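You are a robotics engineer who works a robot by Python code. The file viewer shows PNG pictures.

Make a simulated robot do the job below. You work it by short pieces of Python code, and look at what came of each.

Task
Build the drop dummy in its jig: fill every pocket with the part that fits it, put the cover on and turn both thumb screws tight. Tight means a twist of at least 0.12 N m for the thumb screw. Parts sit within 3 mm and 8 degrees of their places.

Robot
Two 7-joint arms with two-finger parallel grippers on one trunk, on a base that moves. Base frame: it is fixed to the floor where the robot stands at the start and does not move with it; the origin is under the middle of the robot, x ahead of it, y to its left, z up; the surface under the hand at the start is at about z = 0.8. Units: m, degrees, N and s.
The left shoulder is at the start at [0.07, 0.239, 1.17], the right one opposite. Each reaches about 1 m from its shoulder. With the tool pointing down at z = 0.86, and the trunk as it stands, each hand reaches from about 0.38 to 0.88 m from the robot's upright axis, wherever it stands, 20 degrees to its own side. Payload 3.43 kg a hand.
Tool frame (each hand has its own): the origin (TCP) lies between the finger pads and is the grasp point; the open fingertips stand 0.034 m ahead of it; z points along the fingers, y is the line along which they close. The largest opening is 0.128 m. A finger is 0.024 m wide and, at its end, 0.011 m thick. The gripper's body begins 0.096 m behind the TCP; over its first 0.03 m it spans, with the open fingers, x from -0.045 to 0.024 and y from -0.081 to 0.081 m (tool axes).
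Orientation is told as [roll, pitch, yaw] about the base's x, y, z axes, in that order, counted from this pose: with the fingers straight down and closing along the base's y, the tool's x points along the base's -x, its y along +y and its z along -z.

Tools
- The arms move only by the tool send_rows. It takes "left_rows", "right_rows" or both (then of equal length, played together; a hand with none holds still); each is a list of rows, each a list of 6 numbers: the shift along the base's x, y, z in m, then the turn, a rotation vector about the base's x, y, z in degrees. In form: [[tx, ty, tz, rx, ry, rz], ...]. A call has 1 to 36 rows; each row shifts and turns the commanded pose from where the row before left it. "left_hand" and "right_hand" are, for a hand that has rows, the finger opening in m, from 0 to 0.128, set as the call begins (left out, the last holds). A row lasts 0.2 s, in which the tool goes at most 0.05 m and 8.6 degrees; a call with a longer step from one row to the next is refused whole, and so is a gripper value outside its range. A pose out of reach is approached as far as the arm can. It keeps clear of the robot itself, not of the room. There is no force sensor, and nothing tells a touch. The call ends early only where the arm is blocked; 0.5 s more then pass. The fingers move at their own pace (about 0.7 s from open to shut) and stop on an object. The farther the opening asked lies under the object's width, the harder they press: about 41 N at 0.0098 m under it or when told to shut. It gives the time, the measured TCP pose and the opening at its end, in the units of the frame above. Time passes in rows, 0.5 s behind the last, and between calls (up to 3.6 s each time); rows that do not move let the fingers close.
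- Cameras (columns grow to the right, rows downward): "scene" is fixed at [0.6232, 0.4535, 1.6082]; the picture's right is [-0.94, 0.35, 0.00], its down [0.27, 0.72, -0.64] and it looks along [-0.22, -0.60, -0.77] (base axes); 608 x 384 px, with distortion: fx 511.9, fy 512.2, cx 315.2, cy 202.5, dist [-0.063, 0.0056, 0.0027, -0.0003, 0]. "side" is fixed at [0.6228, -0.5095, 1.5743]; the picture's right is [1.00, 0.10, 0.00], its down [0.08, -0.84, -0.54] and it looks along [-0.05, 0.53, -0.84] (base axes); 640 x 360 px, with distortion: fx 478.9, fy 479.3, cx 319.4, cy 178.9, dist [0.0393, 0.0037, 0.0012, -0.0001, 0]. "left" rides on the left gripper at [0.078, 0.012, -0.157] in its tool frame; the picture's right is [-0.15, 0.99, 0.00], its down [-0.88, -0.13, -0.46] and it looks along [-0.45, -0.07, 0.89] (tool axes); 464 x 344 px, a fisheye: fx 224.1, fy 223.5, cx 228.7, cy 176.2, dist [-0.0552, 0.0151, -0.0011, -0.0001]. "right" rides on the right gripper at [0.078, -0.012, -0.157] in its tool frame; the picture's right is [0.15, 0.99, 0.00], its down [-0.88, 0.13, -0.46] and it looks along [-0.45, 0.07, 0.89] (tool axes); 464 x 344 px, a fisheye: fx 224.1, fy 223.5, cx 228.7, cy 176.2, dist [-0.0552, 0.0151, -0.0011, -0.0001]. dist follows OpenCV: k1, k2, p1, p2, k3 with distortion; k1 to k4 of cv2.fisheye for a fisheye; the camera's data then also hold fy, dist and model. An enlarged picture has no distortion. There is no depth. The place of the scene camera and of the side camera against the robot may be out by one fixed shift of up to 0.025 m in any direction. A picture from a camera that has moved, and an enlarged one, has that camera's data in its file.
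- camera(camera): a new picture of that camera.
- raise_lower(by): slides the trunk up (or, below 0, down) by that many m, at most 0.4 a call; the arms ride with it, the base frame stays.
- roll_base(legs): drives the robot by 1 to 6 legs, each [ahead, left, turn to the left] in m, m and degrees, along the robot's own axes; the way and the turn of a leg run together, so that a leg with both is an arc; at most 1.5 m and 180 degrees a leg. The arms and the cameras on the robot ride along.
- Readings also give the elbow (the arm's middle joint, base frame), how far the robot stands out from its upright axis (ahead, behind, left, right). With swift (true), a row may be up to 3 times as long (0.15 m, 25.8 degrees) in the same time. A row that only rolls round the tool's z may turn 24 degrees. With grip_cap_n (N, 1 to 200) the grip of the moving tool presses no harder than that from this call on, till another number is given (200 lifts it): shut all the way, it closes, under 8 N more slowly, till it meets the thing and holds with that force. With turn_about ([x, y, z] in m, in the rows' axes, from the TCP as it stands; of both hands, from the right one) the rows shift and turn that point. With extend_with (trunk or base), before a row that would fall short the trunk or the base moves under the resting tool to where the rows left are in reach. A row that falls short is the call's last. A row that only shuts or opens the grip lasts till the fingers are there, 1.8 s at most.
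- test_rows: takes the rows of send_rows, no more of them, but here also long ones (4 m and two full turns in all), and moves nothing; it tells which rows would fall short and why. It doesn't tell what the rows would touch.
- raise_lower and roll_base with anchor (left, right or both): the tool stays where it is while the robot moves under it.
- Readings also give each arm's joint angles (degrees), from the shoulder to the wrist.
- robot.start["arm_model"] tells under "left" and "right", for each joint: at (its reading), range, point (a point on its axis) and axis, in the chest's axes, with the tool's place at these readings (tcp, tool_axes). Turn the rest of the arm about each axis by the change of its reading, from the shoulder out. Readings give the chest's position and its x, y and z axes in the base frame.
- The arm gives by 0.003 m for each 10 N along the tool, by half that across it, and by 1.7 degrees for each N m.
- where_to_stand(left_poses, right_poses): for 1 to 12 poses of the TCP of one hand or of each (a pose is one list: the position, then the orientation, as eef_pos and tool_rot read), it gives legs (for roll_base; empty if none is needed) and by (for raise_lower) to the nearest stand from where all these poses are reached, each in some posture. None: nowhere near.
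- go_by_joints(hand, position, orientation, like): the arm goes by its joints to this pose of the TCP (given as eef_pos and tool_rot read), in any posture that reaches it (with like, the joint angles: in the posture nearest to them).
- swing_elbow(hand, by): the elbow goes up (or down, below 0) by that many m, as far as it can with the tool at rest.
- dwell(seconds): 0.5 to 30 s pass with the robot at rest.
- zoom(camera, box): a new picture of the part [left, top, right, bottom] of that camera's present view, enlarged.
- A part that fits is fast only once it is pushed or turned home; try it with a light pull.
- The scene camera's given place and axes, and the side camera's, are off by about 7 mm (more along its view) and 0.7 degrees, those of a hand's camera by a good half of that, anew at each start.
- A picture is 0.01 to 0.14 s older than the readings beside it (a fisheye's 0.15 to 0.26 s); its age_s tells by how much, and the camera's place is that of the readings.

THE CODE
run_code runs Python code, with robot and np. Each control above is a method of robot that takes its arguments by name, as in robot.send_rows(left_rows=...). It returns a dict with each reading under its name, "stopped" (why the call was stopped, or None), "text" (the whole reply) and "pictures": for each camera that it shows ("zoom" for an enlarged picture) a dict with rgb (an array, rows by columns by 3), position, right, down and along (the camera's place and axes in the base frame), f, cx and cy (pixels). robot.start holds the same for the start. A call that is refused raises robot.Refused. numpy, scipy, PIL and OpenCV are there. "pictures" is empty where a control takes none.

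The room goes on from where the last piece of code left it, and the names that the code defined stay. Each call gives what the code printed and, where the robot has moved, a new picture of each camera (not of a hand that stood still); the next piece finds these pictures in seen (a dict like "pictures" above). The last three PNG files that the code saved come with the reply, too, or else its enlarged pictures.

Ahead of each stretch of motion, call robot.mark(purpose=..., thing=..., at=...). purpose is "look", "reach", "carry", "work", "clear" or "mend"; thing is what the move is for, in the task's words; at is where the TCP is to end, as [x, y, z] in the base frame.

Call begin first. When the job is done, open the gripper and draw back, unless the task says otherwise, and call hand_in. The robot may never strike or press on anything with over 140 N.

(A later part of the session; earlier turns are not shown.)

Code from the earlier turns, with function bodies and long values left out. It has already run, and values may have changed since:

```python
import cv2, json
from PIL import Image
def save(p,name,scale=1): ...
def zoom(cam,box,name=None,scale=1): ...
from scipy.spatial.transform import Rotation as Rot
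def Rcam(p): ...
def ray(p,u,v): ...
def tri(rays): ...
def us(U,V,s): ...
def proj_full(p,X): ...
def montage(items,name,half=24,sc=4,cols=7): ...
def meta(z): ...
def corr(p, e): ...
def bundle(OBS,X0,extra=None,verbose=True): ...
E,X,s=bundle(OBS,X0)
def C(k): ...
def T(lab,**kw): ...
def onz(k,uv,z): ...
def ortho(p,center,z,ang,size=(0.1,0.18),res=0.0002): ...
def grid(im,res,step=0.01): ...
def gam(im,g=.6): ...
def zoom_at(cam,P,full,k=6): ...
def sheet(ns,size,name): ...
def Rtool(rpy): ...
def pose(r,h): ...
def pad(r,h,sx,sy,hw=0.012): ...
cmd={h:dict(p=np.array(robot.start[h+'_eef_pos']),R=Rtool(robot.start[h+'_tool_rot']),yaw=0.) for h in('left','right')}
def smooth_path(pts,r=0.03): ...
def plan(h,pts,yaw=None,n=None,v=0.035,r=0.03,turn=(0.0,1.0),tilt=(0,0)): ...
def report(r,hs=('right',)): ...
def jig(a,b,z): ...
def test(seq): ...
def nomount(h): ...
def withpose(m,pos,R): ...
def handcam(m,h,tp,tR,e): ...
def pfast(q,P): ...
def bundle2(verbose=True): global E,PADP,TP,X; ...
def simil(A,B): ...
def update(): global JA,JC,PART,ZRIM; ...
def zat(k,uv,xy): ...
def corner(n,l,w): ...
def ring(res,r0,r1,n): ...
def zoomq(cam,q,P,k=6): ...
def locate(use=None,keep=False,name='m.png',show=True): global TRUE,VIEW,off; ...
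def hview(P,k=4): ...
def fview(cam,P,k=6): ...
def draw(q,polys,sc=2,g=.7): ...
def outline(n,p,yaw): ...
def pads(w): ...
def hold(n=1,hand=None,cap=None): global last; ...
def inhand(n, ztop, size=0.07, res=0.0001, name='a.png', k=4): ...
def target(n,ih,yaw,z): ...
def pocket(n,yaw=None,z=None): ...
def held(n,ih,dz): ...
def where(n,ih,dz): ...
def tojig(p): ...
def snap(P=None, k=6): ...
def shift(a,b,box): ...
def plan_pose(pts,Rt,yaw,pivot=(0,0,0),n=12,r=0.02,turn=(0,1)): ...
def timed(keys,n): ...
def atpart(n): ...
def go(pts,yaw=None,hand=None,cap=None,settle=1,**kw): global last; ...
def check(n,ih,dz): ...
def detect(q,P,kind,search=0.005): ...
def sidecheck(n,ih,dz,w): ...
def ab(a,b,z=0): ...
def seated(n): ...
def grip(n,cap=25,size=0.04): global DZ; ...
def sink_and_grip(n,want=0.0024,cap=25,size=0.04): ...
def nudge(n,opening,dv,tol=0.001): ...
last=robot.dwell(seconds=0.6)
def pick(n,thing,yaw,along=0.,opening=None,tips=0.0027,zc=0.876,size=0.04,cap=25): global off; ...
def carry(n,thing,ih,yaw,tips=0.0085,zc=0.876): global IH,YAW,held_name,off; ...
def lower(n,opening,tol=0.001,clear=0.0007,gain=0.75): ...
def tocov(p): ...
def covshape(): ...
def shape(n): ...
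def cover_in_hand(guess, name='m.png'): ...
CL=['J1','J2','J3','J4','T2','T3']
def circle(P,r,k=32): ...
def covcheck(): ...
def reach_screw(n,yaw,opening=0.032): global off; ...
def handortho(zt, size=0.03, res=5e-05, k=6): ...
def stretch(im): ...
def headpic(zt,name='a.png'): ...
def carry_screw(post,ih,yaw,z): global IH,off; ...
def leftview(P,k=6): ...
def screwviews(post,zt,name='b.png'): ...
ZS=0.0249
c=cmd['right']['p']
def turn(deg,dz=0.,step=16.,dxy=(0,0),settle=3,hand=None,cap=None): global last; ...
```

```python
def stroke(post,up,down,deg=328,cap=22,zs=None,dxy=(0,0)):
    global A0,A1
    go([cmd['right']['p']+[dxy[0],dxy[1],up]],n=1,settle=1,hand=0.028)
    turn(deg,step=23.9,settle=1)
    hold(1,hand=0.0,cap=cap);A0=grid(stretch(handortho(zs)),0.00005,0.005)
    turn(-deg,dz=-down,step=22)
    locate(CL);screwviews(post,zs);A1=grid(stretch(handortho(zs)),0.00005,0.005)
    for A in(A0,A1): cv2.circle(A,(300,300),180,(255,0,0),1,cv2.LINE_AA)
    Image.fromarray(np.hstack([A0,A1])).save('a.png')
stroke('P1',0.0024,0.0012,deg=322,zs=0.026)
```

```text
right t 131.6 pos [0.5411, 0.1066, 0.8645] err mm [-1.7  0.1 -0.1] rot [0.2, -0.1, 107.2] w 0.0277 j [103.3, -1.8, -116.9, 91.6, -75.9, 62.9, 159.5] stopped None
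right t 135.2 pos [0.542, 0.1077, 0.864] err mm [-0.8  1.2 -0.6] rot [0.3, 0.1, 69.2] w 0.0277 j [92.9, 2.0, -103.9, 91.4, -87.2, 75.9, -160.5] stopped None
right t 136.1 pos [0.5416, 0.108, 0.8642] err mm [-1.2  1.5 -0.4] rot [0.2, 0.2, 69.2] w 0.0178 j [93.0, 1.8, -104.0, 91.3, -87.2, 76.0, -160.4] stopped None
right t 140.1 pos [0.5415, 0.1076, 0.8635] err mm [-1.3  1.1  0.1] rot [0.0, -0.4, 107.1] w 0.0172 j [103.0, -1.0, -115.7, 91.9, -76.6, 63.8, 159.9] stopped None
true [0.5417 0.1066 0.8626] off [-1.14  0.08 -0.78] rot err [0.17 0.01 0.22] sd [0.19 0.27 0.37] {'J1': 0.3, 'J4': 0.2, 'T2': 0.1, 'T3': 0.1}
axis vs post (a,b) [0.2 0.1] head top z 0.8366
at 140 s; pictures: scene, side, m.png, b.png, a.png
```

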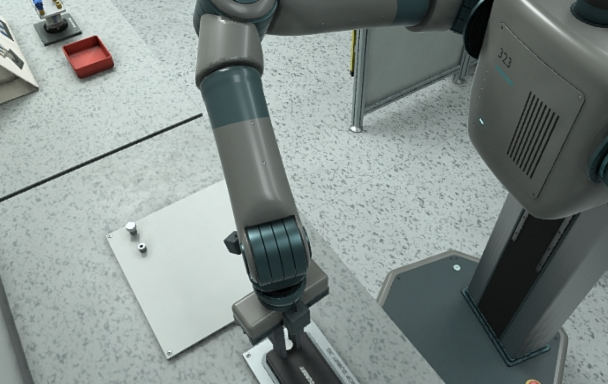

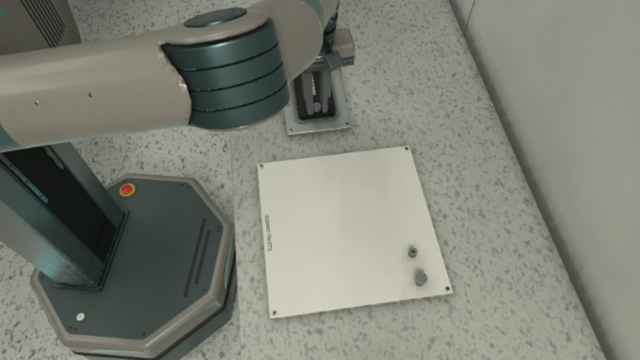

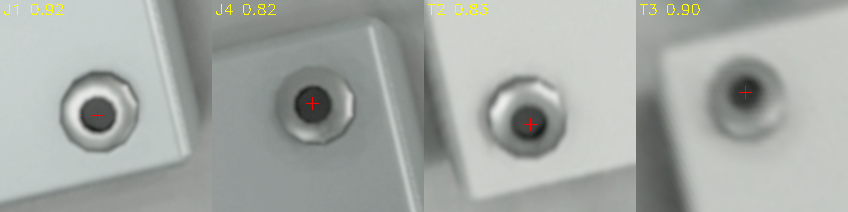

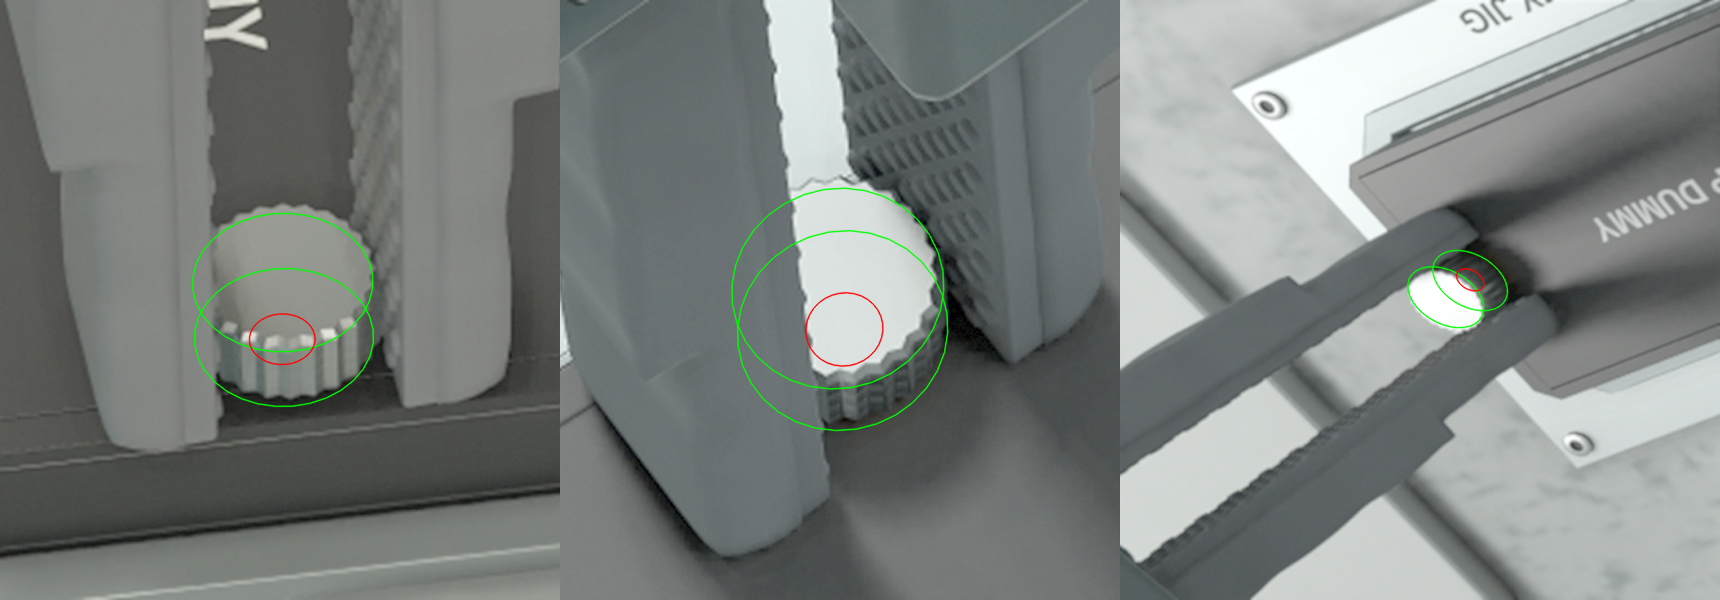

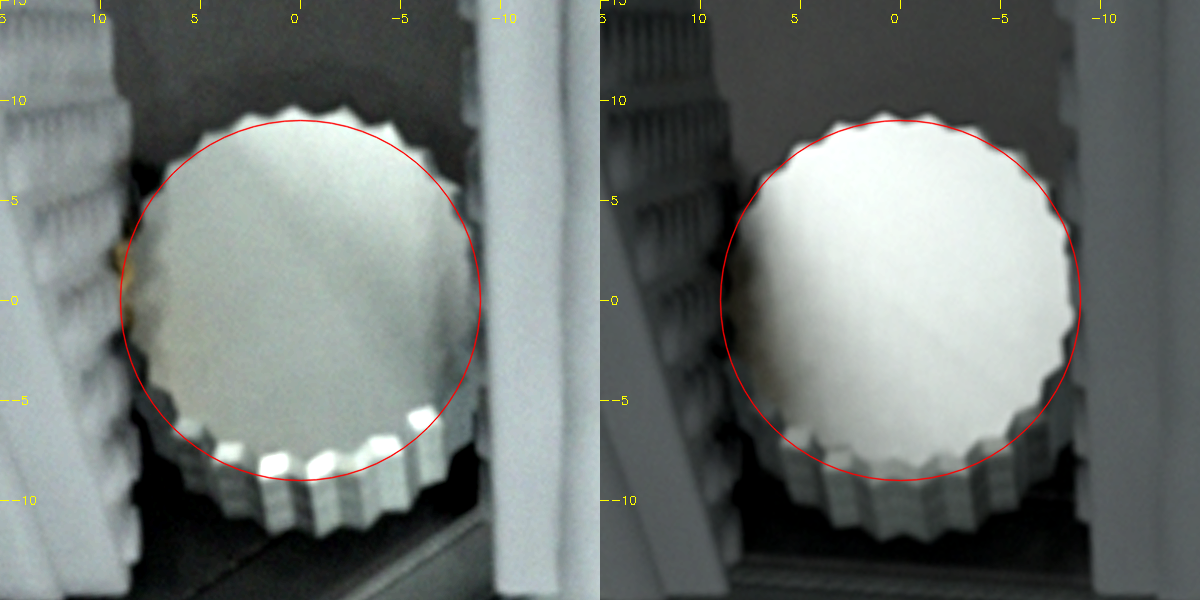

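```python
def knurl(im):
    g=cv2.GaussianBlur(im.astype(np.float32).mean(2),(0,0),1.5);best=None
    th=np.radians(np.arange(-45,45,0.5))
    from scipy.ndimage import map_coordinates
    rr=np.arange(150,215,1.0);P=map_coordinates(g,[300-np.outer(np.cos(th),rr),300+np.outer(np.sin(th),rr)],order=1)
    gr=np.abs(np.gradient(P,axis=1));k=gr.argmax(1);r=rr[k]
    A=np.c_[np.ones_like(th),np.cos(th),np.sin(th),np.cos(24*th),np.sin(24*th)];x=np.linalg.lstsq(A,r,rcond=None)[0]
    return round(float(np.degrees(np.arctan2(x[4],x[3]))/24),2),round(float(np.hypot(x[3],x[4])),1)
B0=handortho(0.0245);print(knurl(B0))
turn(-7,step=22)
B1=handortho(0.0245);print(knurl(B1));locate(CL,show=False)
Image.fromarray(np.hstack([grid(stretch(B),0.00005,0.005) for B in(B0,B1)])).save('a.png')
```

```text
(-5.03, 3.9)
right t 141.2 pos [0.5416, 0.1077, 0.8635] err mm [-1.2  1.2  0.1] rot [0.2, -0.2, 100.1] w 0.0172 j [103.3, -1.4, -116.1, 91.6, -75.9, 63.6, 166.5] stopped None
(-5.72, 3.8)
true [0.5419 0.1066 0.8629] off [-0.89  0.09 -0.5 ] rot err [0.08 0.23 0.15] sd [0.19 0.27 0.37] {'J1': 0.2, 'J4': 0.2, 'T2': 0.1, 'T3': 0.2}
at 141 s; pictures: scene, right, side, a.png
```

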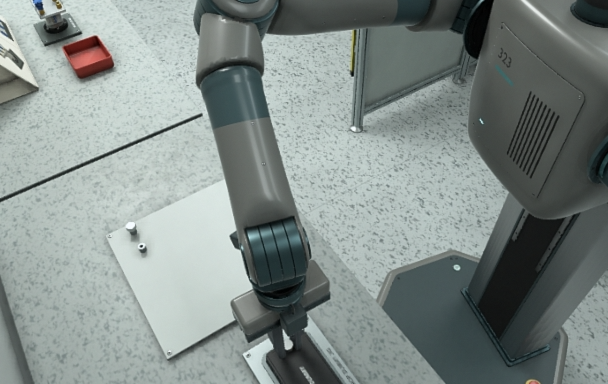

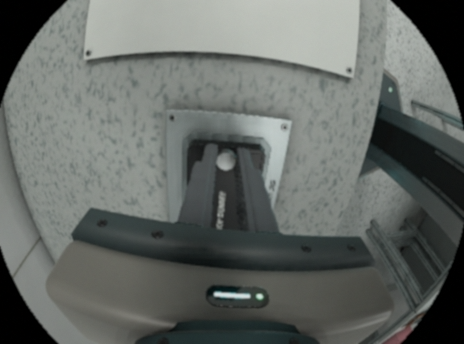

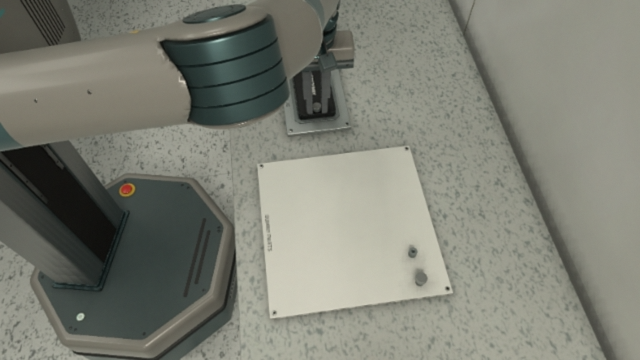

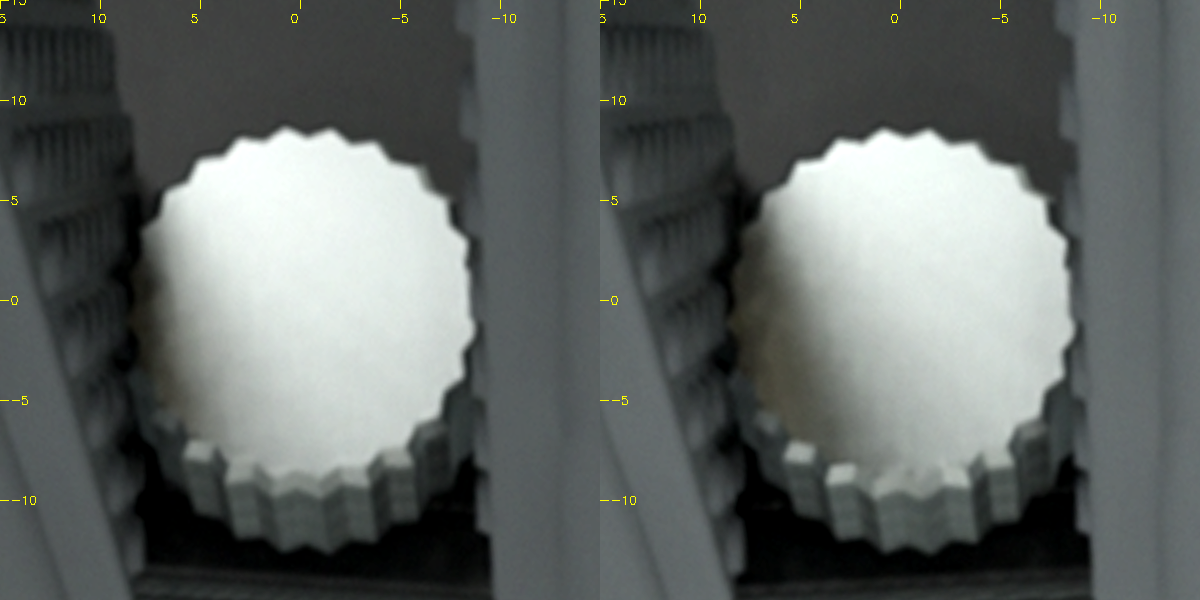

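```python
def stroke(post,up,down,deg=328,cap=22,zs=None,dxy=(0,0)):
    global A0,A1
    go([cmd['right']['p']+[dxy[0],dxy[1],up]],n=1,settle=1,hand=0.028)
    turn(deg,step=23.9,settle=1)
    hold(1,hand=0.0,cap=cap);B0=handortho(zs)
    turn(-deg,dz=-down,step=22)
    locate(CL);screwviews(post,zs);B1=handortho(zs);print('knurl',knurl(B0),knurl(B1))
    A=[grid(stretch(B),0.00005,0.005) for B in(B0,B1)]
    for a in A: cv2.circle(a,(300,300),180,(255,0,0),1,cv2.LINE_AA)
    Image.fromarray(np.hstack(A)).save('a.png')
stroke('P1',0.002,0.001,deg=333,zs=0.0265,dxy=(-0.0002,0))
```

```text
right t 141.9 pos [0.5416, 0.1079, 0.8645] err mm [-1.   1.4 -0.9] rot [0.3, -0.2, 100.0] w 0.0284 j [103.4, -1.4, -116.0, 91.6, -75.8, 63.7, 166.5] stopped None
right t 145.5 pos [0.5411, 0.1058, 0.8659] err mm [-1.5 -0.7  0.5] rot [0.2, -0.1, 73.1] w 0.0284 j [93.2, 2.3, -102.2, 91.7, -87.0, 77.7, -164.4] stopped None
right t 146.7 pos [0.5408, 0.1063, 0.8657] err mm [-1.8 -0.2  0.3] rot [0.1, -0.2, 73.0] w 0.0172 j [93.2, 2.3, -102.2, 91.8, -87.3, 77.6, -164.1] stopped None
right t 151.0 pos [0.5413, 0.1075, 0.8642] err mm [-1.3  1.  -0.2] rot [0.2, -0.2, 100.1] w 0.0174 j [102.3, -0.9, -114.8, 91.7, -77.3, 64.9, 167.0] stopped None
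true [0.5418 0.1068 0.8642] off [-0.82  0.29 -0.2 ] rot err [0.1  0.16 0.24] sd [0.19 0.28 0.37] {'J1': 0.1, 'J4': 0.1, 'T2': 0.0, 'T3': 0.2}
axis vs post (a,b) [0.3 0.2] head top z 0.8377
knurl (-1.64, 2.2) (-4.03, 3.4)
at 151 s; pictures: scene, side, m.png, b.png, a.png
```

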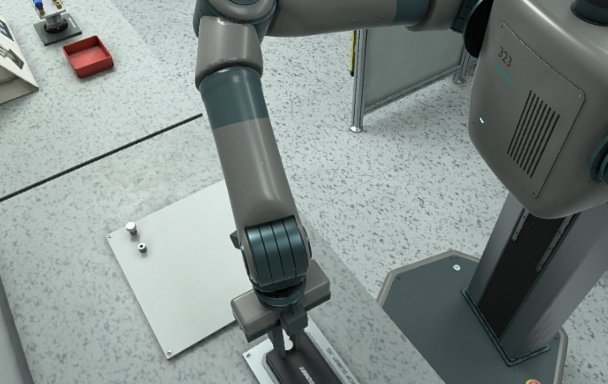

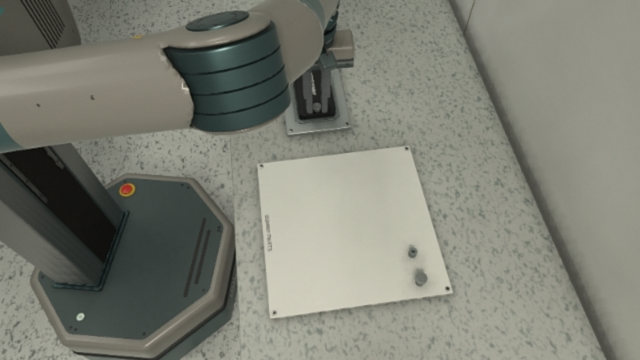

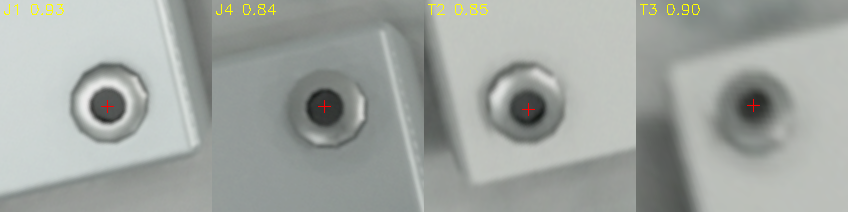

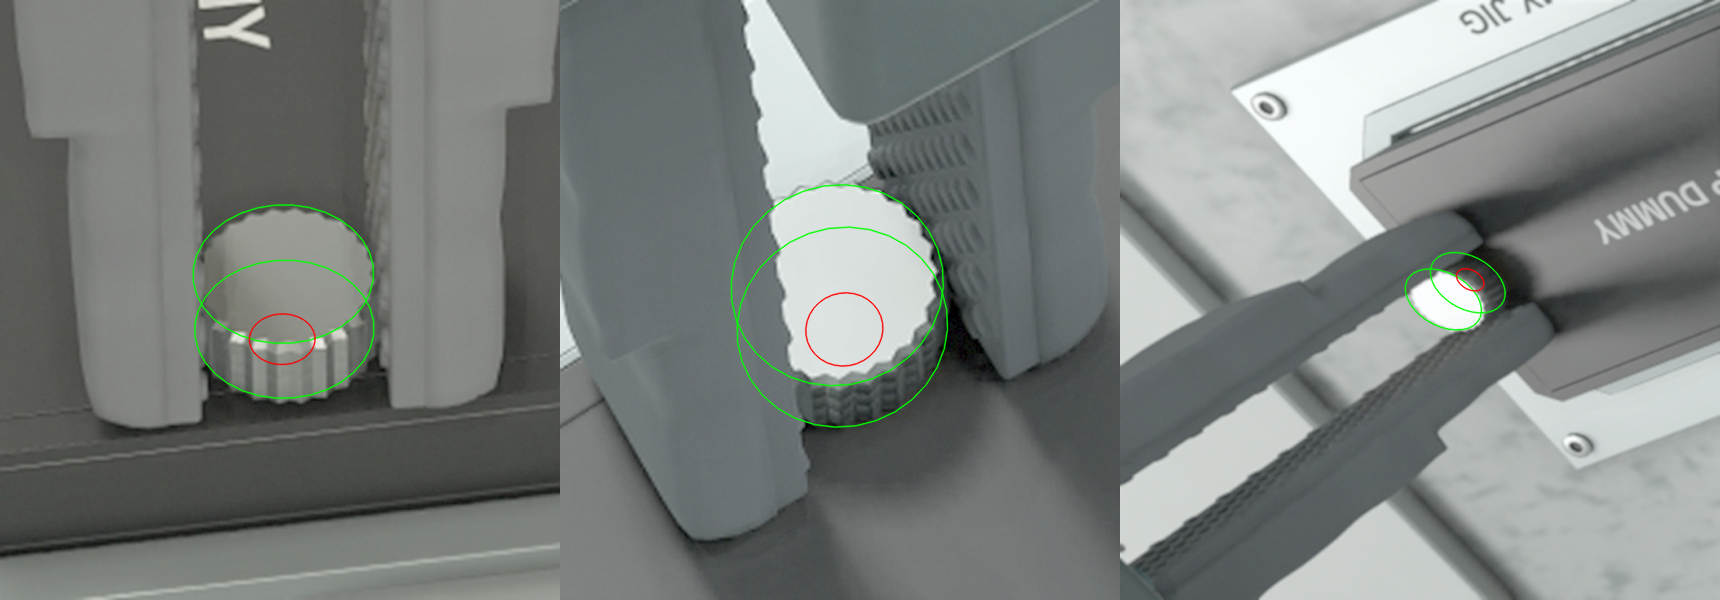

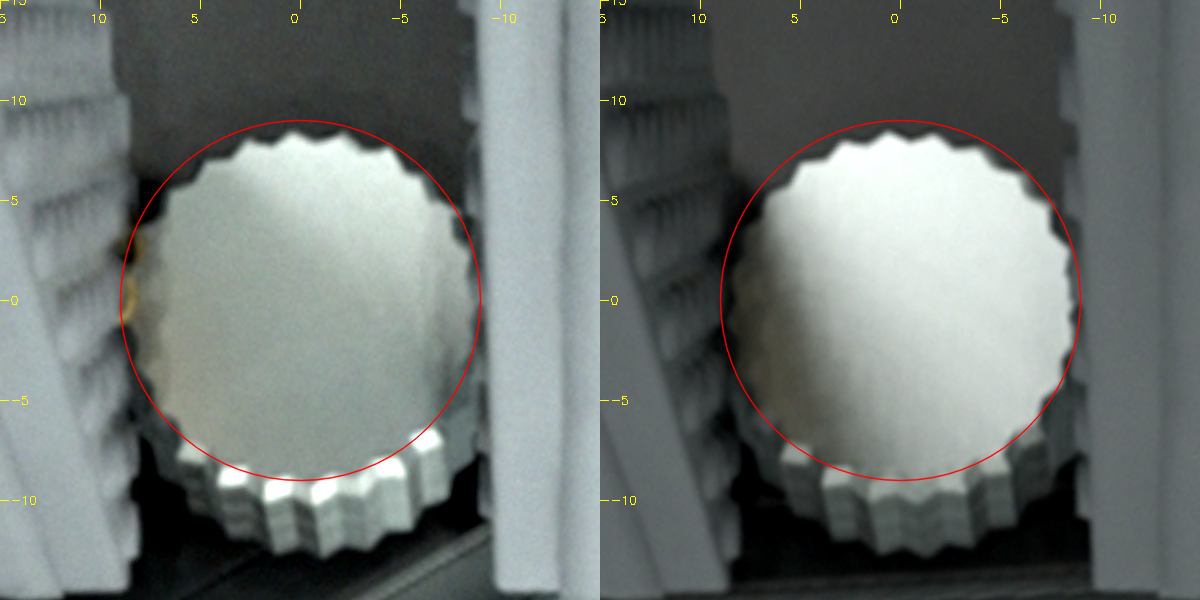

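```python
stroke('P1',0.0005,0.0008,deg=333,zs=0.0272)
```

```text
right t 152.0 pos [0.5422, 0.106, 0.8643] err mm [-0.4 -0.5 -0.6] rot [0.2, -0.1, 100.1] w 0.0275 j [102.2, -0.9, -114.8, 91.7, -77.2, 65.0, 166.9] stopped None
right t 155.6 pos [0.5416, 0.1066, 0.8652] err mm [-1.   0.1  0.3] rot [0.3, -0.1, 73.4] w 0.0275 j [93.4, 2.1, -102.7, 91.5, -86.8, 77.2, -164.6] stopped None
right t 156.8 pos [0.5415, 0.1067, 0.865] err mm [-1.1  0.2  0.1] rot [0.1, -0.2, 73.2] w 0.0174 j [93.4, 2.2, -102.7, 91.8, -87.1, 77.0, -164.3] stopped None
right t 161.1 pos [0.5409, 0.1081, 0.8649] err mm [-1.7  1.6  0.8] rot [0.1, -0.4, 100.2] w 0.0173 j [102.2, -0.7, -114.2, 92.0, -77.6, 65.3, 167.1] stopped None
true [0.5412 0.1071 0.8639] off [-1.39  0.58 -0.18] rot err [0.1  0.07 0.45] sd [0.19 0.27 0.37] {'J1': 0.3, 'J4': 0.2, 'T2': 0.2, 'T3': 0.1}
axis vs post (a,b) [-0.2  0.6] head top z 0.8367
knurl (2.62, 0.3) (-2.55, 2.1)
at 161 s; pictures: scene, side, m.png, b.png, a.png
```

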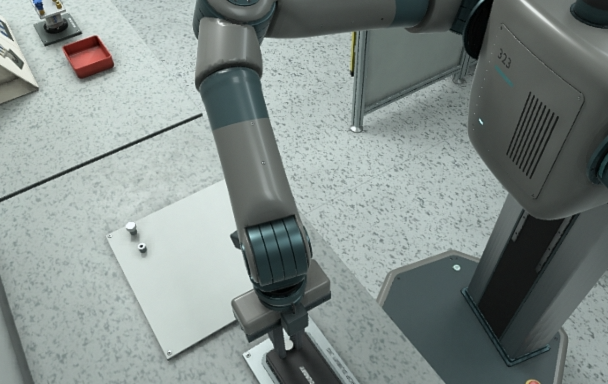

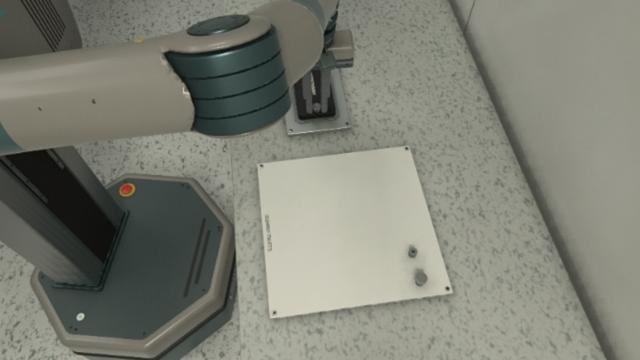

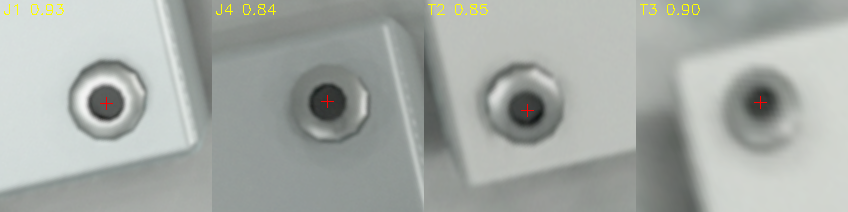

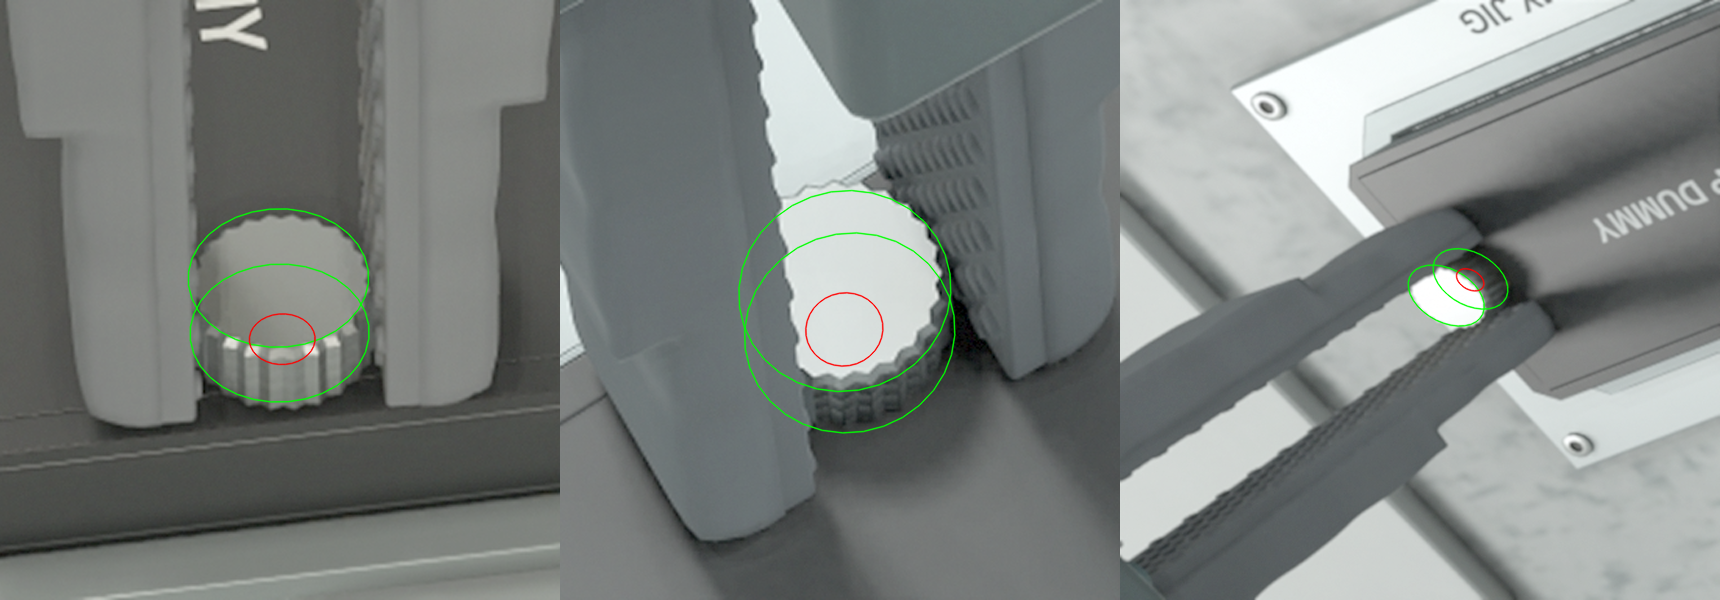

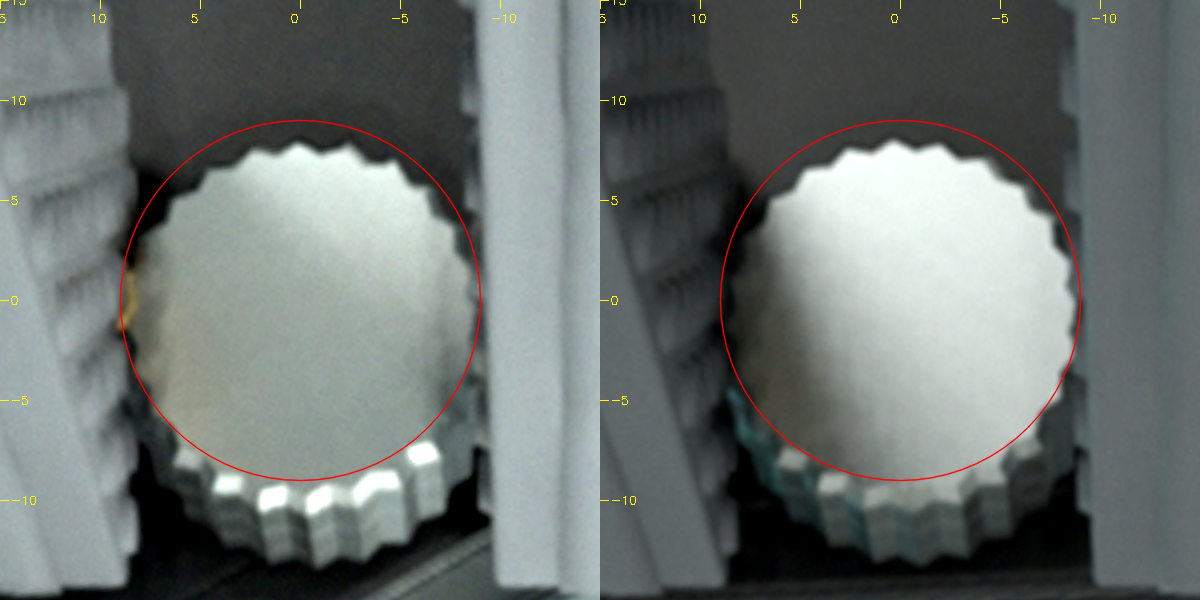

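```python
from scipy.ndimage import map_coordinates
def knurl(im):
    g=cv2.GaussianBlur(im.astype(np.float32).mean(2),(0,0),1.5)
    col=g[60:220,285:315].mean(1);top=60+np.abs(np.gradient(col)).argmax();cy=top+173
    th=np.radians(np.arange(-38,38,0.5));rr=np.arange(158,192,0.5);P=map_coordinates(g,[cy-np.outer(np.cos(th),rr),303+np.outer(np.sin(th),rr)],order=1)
    gr=np.gradient(P,axis=1)**4;r=(gr*rr).sum(1)/gr.sum(1)
    A=np.c_[np.ones_like(th),np.cos(th),np.sin(th),np.cos(24*th),np.sin(24*th)];x=np.linalg.lstsq(A,r,rcond=None)[0]
    return round(float(np.degrees(np.arctan2(x[4],x[3]))/24),2),round(float(np.hypot(x[3],x[4])),1)
def probe(deg,zs,dz=0.):
    B0=handortho(zs);turn(-deg,dz=dz,step=22);B1=handortho(zs);k0,k1=knurl(B0),knurl(B1)
    slip=(k0[0]-k1[0]+2)%15-2;print('knurl',k0,k1,'slip mod 15',round(slip,2),'of',deg);locate(CL,show=False)
    Image.fromarray(np.hstack([grid(stretch(B),0.00005,0.005) for B in(B0,B1)])).save('a.png');return slip
probe(5,0.029)
```

```text
right t 162.2 pos [0.5414, 0.1082, 0.8649] err mm [-1.2  1.7  0.8] rot [0.2, -0.3, 95.3] w 0.0173 j [102.4, -0.8, -114.5, 91.8, -77.2, 65.1, 171.9] stopped None
knurl (-4.27, 3.9) (-4.16, 3.8) slip mod 15 -0.11 of 5
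true [0.5415 0.107  0.8641] off [-1.1   0.5  -0.03] rot err [0.2  0.12 0.3 ] sd [0.17 0.27 0.37] {'J1': 0.3, 'J4': 0.3, 'T2': 0.1, 'T3': 0.2}
at 162 s; pictures: scene, right, side, a.png
```

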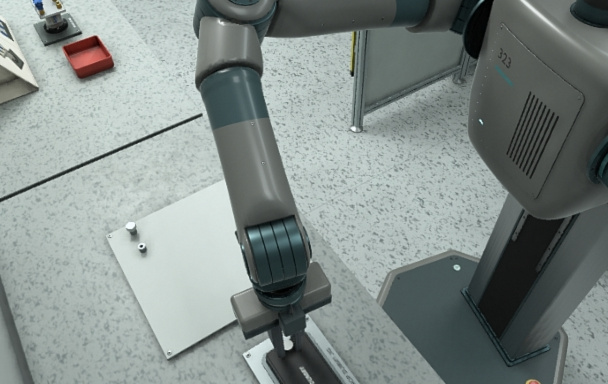

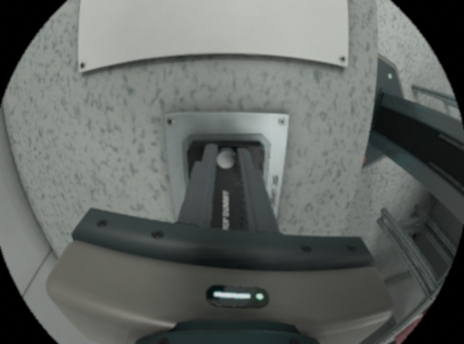

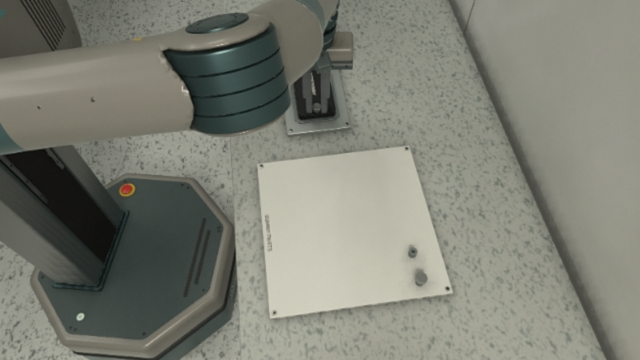

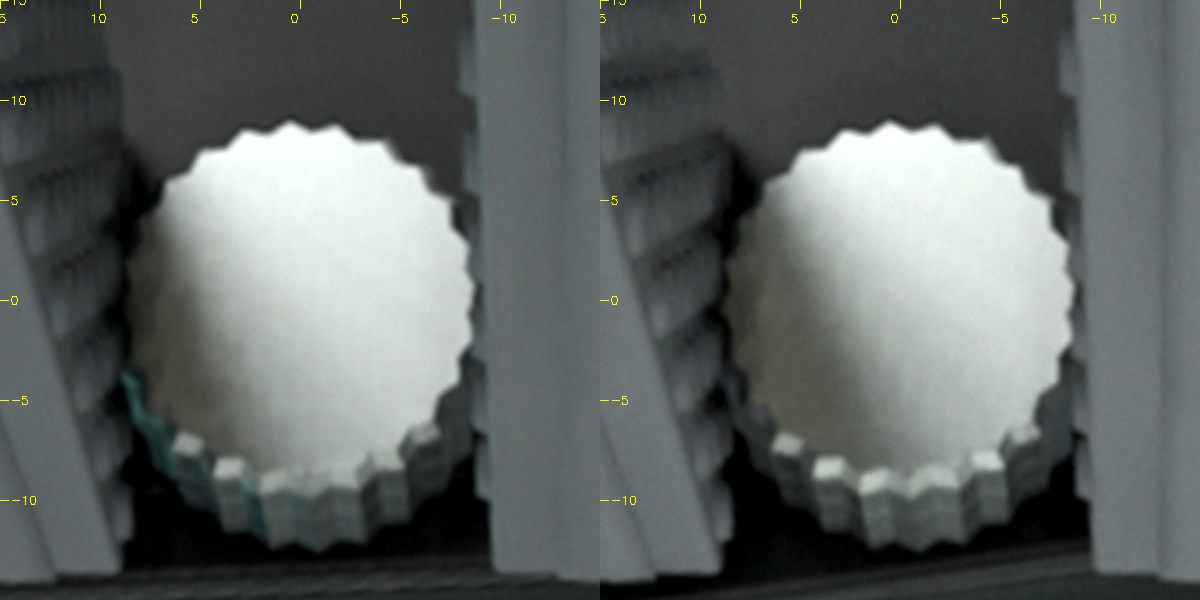

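```python
def regrip(up,deg,cap=22,dxy=(0,0)):
    go([cmd['right']['p']+[dxy[0],dxy[1],up]],n=1,settle=1,hand=0.028)
    turn(deg,step=23.9,settle=1);hold(1,hand=0.0,cap=cap)
regrip(0.0,338)
for i in range(3):
    s=probe(112,0.0285,dz=-0.0003)
    if s>3: break
screwviews('P1',0.0275)
```

```text
right t 163.0 pos [0.5412, 0.1085, 0.865] err mm [-1.4  2.   0.9] rot [0.3, -0.2, 95.3] w 0.0276 j [102.4, -0.9, -114.5, 91.7, -77.2, 65.2, 171.9] stopped None
right t 166.8 pos [0.5419, 0.1073, 0.8623] err mm [-0.7  0.8 -1.8] rot [0.3, 0.3, 73.4] w 0.0276 j [93.5, 2.1, -102.5, 91.5, -86.6, 77.4, -164.8] stopped None
right t 167.7 pos [0.5417, 0.1075, 0.8624] err mm [-0.9  1.  -1.7] rot [0.2, 0.3, 73.4] w 0.018 j [93.5, 2.1, -102.5, 91.5, -86.7, 77.5, -164.8] stopped None
right t 170.0 pos [0.5415, 0.107, 0.8622] err mm [-1.1  0.5 -1.6] rot [-0.2, -0.1, -38.8] w 0.018 j [94.6, 1.7, -104.4, 91.6, -85.8, 75.7, -52.3] stopped None
knurl (4.18, 3.7) (-0.34, 2.8) slip mod 15 4.52 of 112
true [0.5421 0.1068 0.8628] off [-0.46  0.35 -0.96] rot err [-0.39  0.16  0.31] sd [0.21 0.26 0.29] {'J1': 0.3, 'J2': 0.3, 'J3': 0.2, 'T2': 0.2}
axis vs post (a,b) [ 0.6 -0.1] head top z 0.8353
at 170 s; pictures: scene, right, side, a.png, b.png
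```

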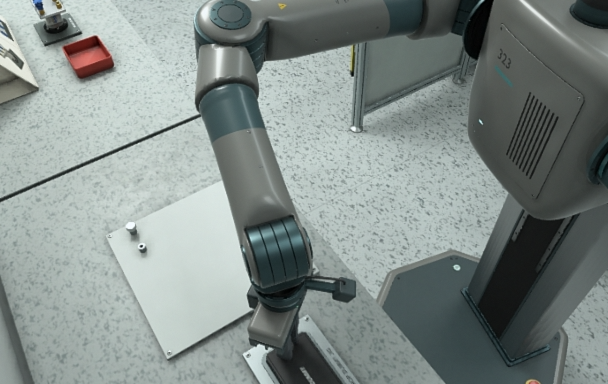

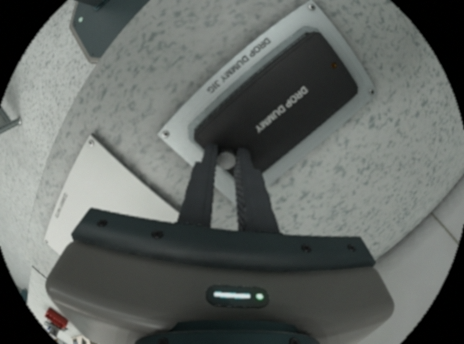

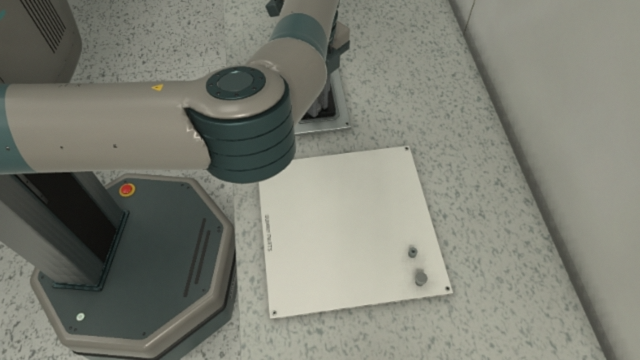

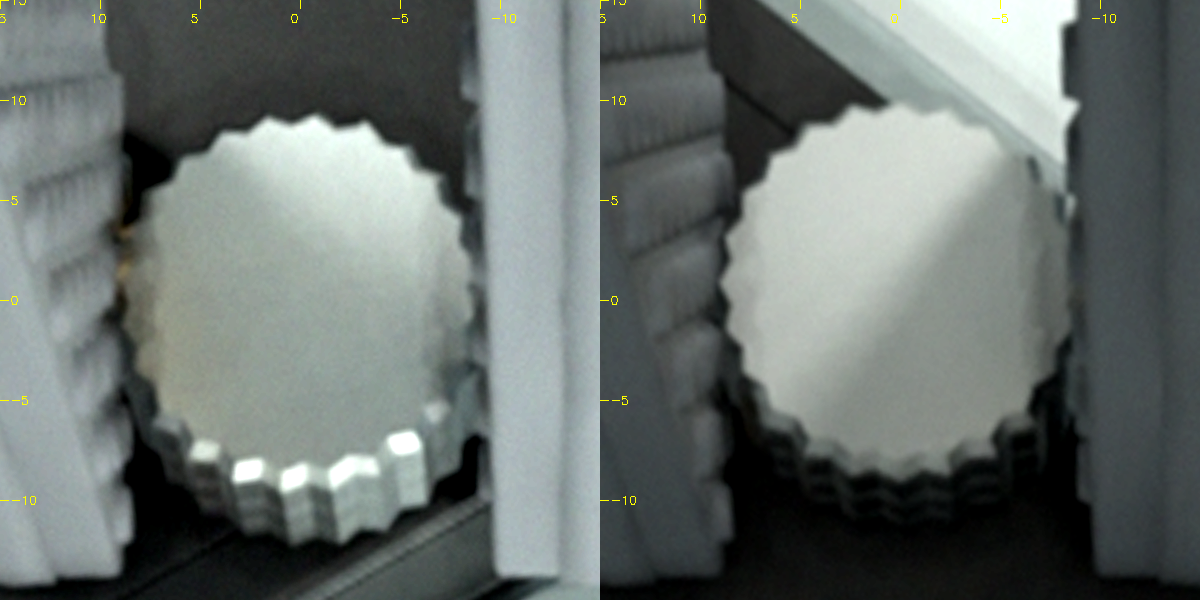

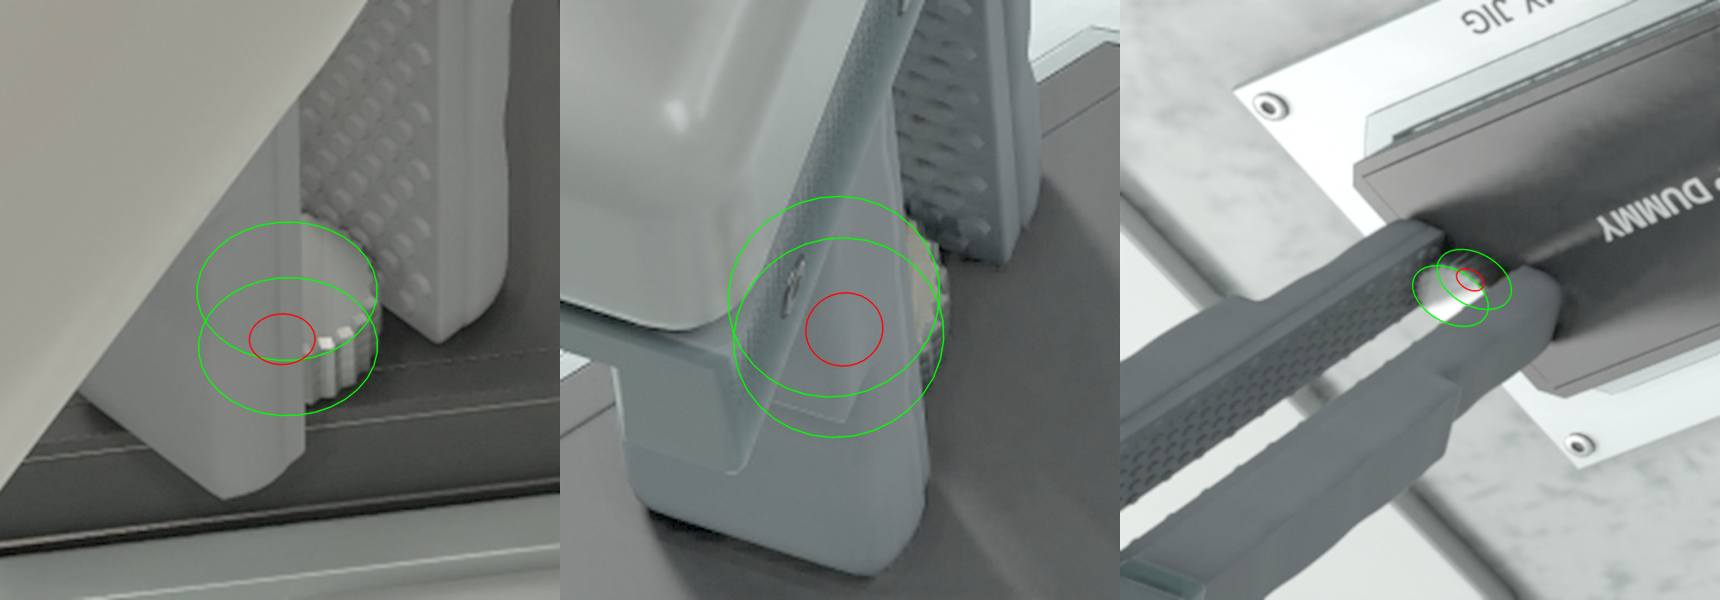

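```python
s=probe(22,0.027)
```

```text
right t 171.6 pos [0.5409, 0.1073, 0.8641] err mm [-1.7  0.8  0.3] rot [-0.1, -0.1, -60.8] w 0.0172 j [96.3, 1.5, -105.6, 91.8, -84.1, 74.4, -30.7] stopped None
knurl (0.79, 3.1) (2.32, 2.2) slip mod 15 -1.53 of 22
true [0.542  0.1068 0.8629] off [-0.58  0.32 -0.95] rot err [-0.11  0.05  0.31] sd [0.34 0.3  0.33] {'J1': 0.1, 'J3': 0.0, 'T2': 0.2}
at 172 s; pictures: scene, right, side, a.png
```

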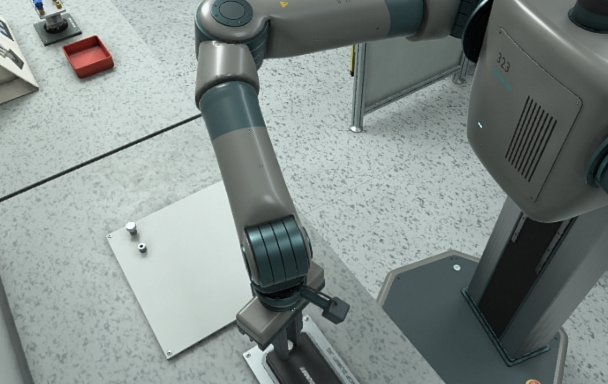

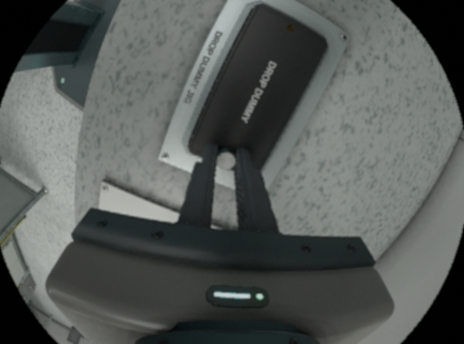

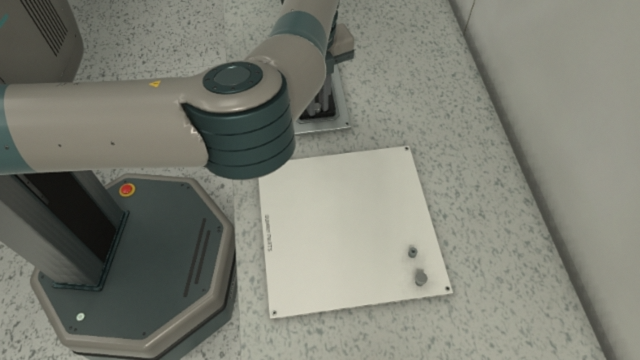

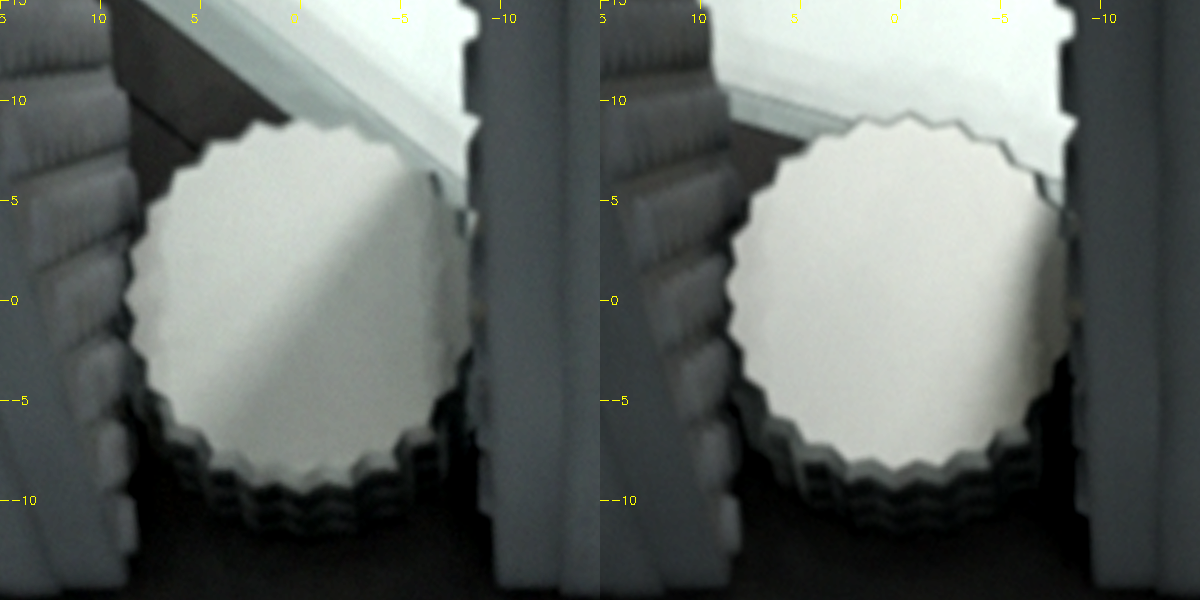

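```python
s=probe(6,0.027);screwviews('P1',0.027)
```

```text
right t 172.7 pos [0.541, 0.1062, 0.8633] err mm [-1.6 -0.3 -0.5] rot [-0.1, 0.0, -66.8] w 0.0172 j [96.5, 1.6, -105.7, 92.0, -84.0, 74.3, -24.6] stopped None
knurl (2.35, 2.3) (1.89, 3.1) slip mod 15 0.46 of 6
true [0.5416 0.1062 0.8628] off [-1.02 -0.24 -0.96] rot err [-0.12  0.05  0.54] sd [0.34 0.31 0.32] {'J1': 0.0, 'J3': 0.0, 'T2': 0.1}
axis vs post (a,b) [-0.  -0.4] head top z 0.8358
at 173 s; pictures: scene, right, side, a.png, b.png
```

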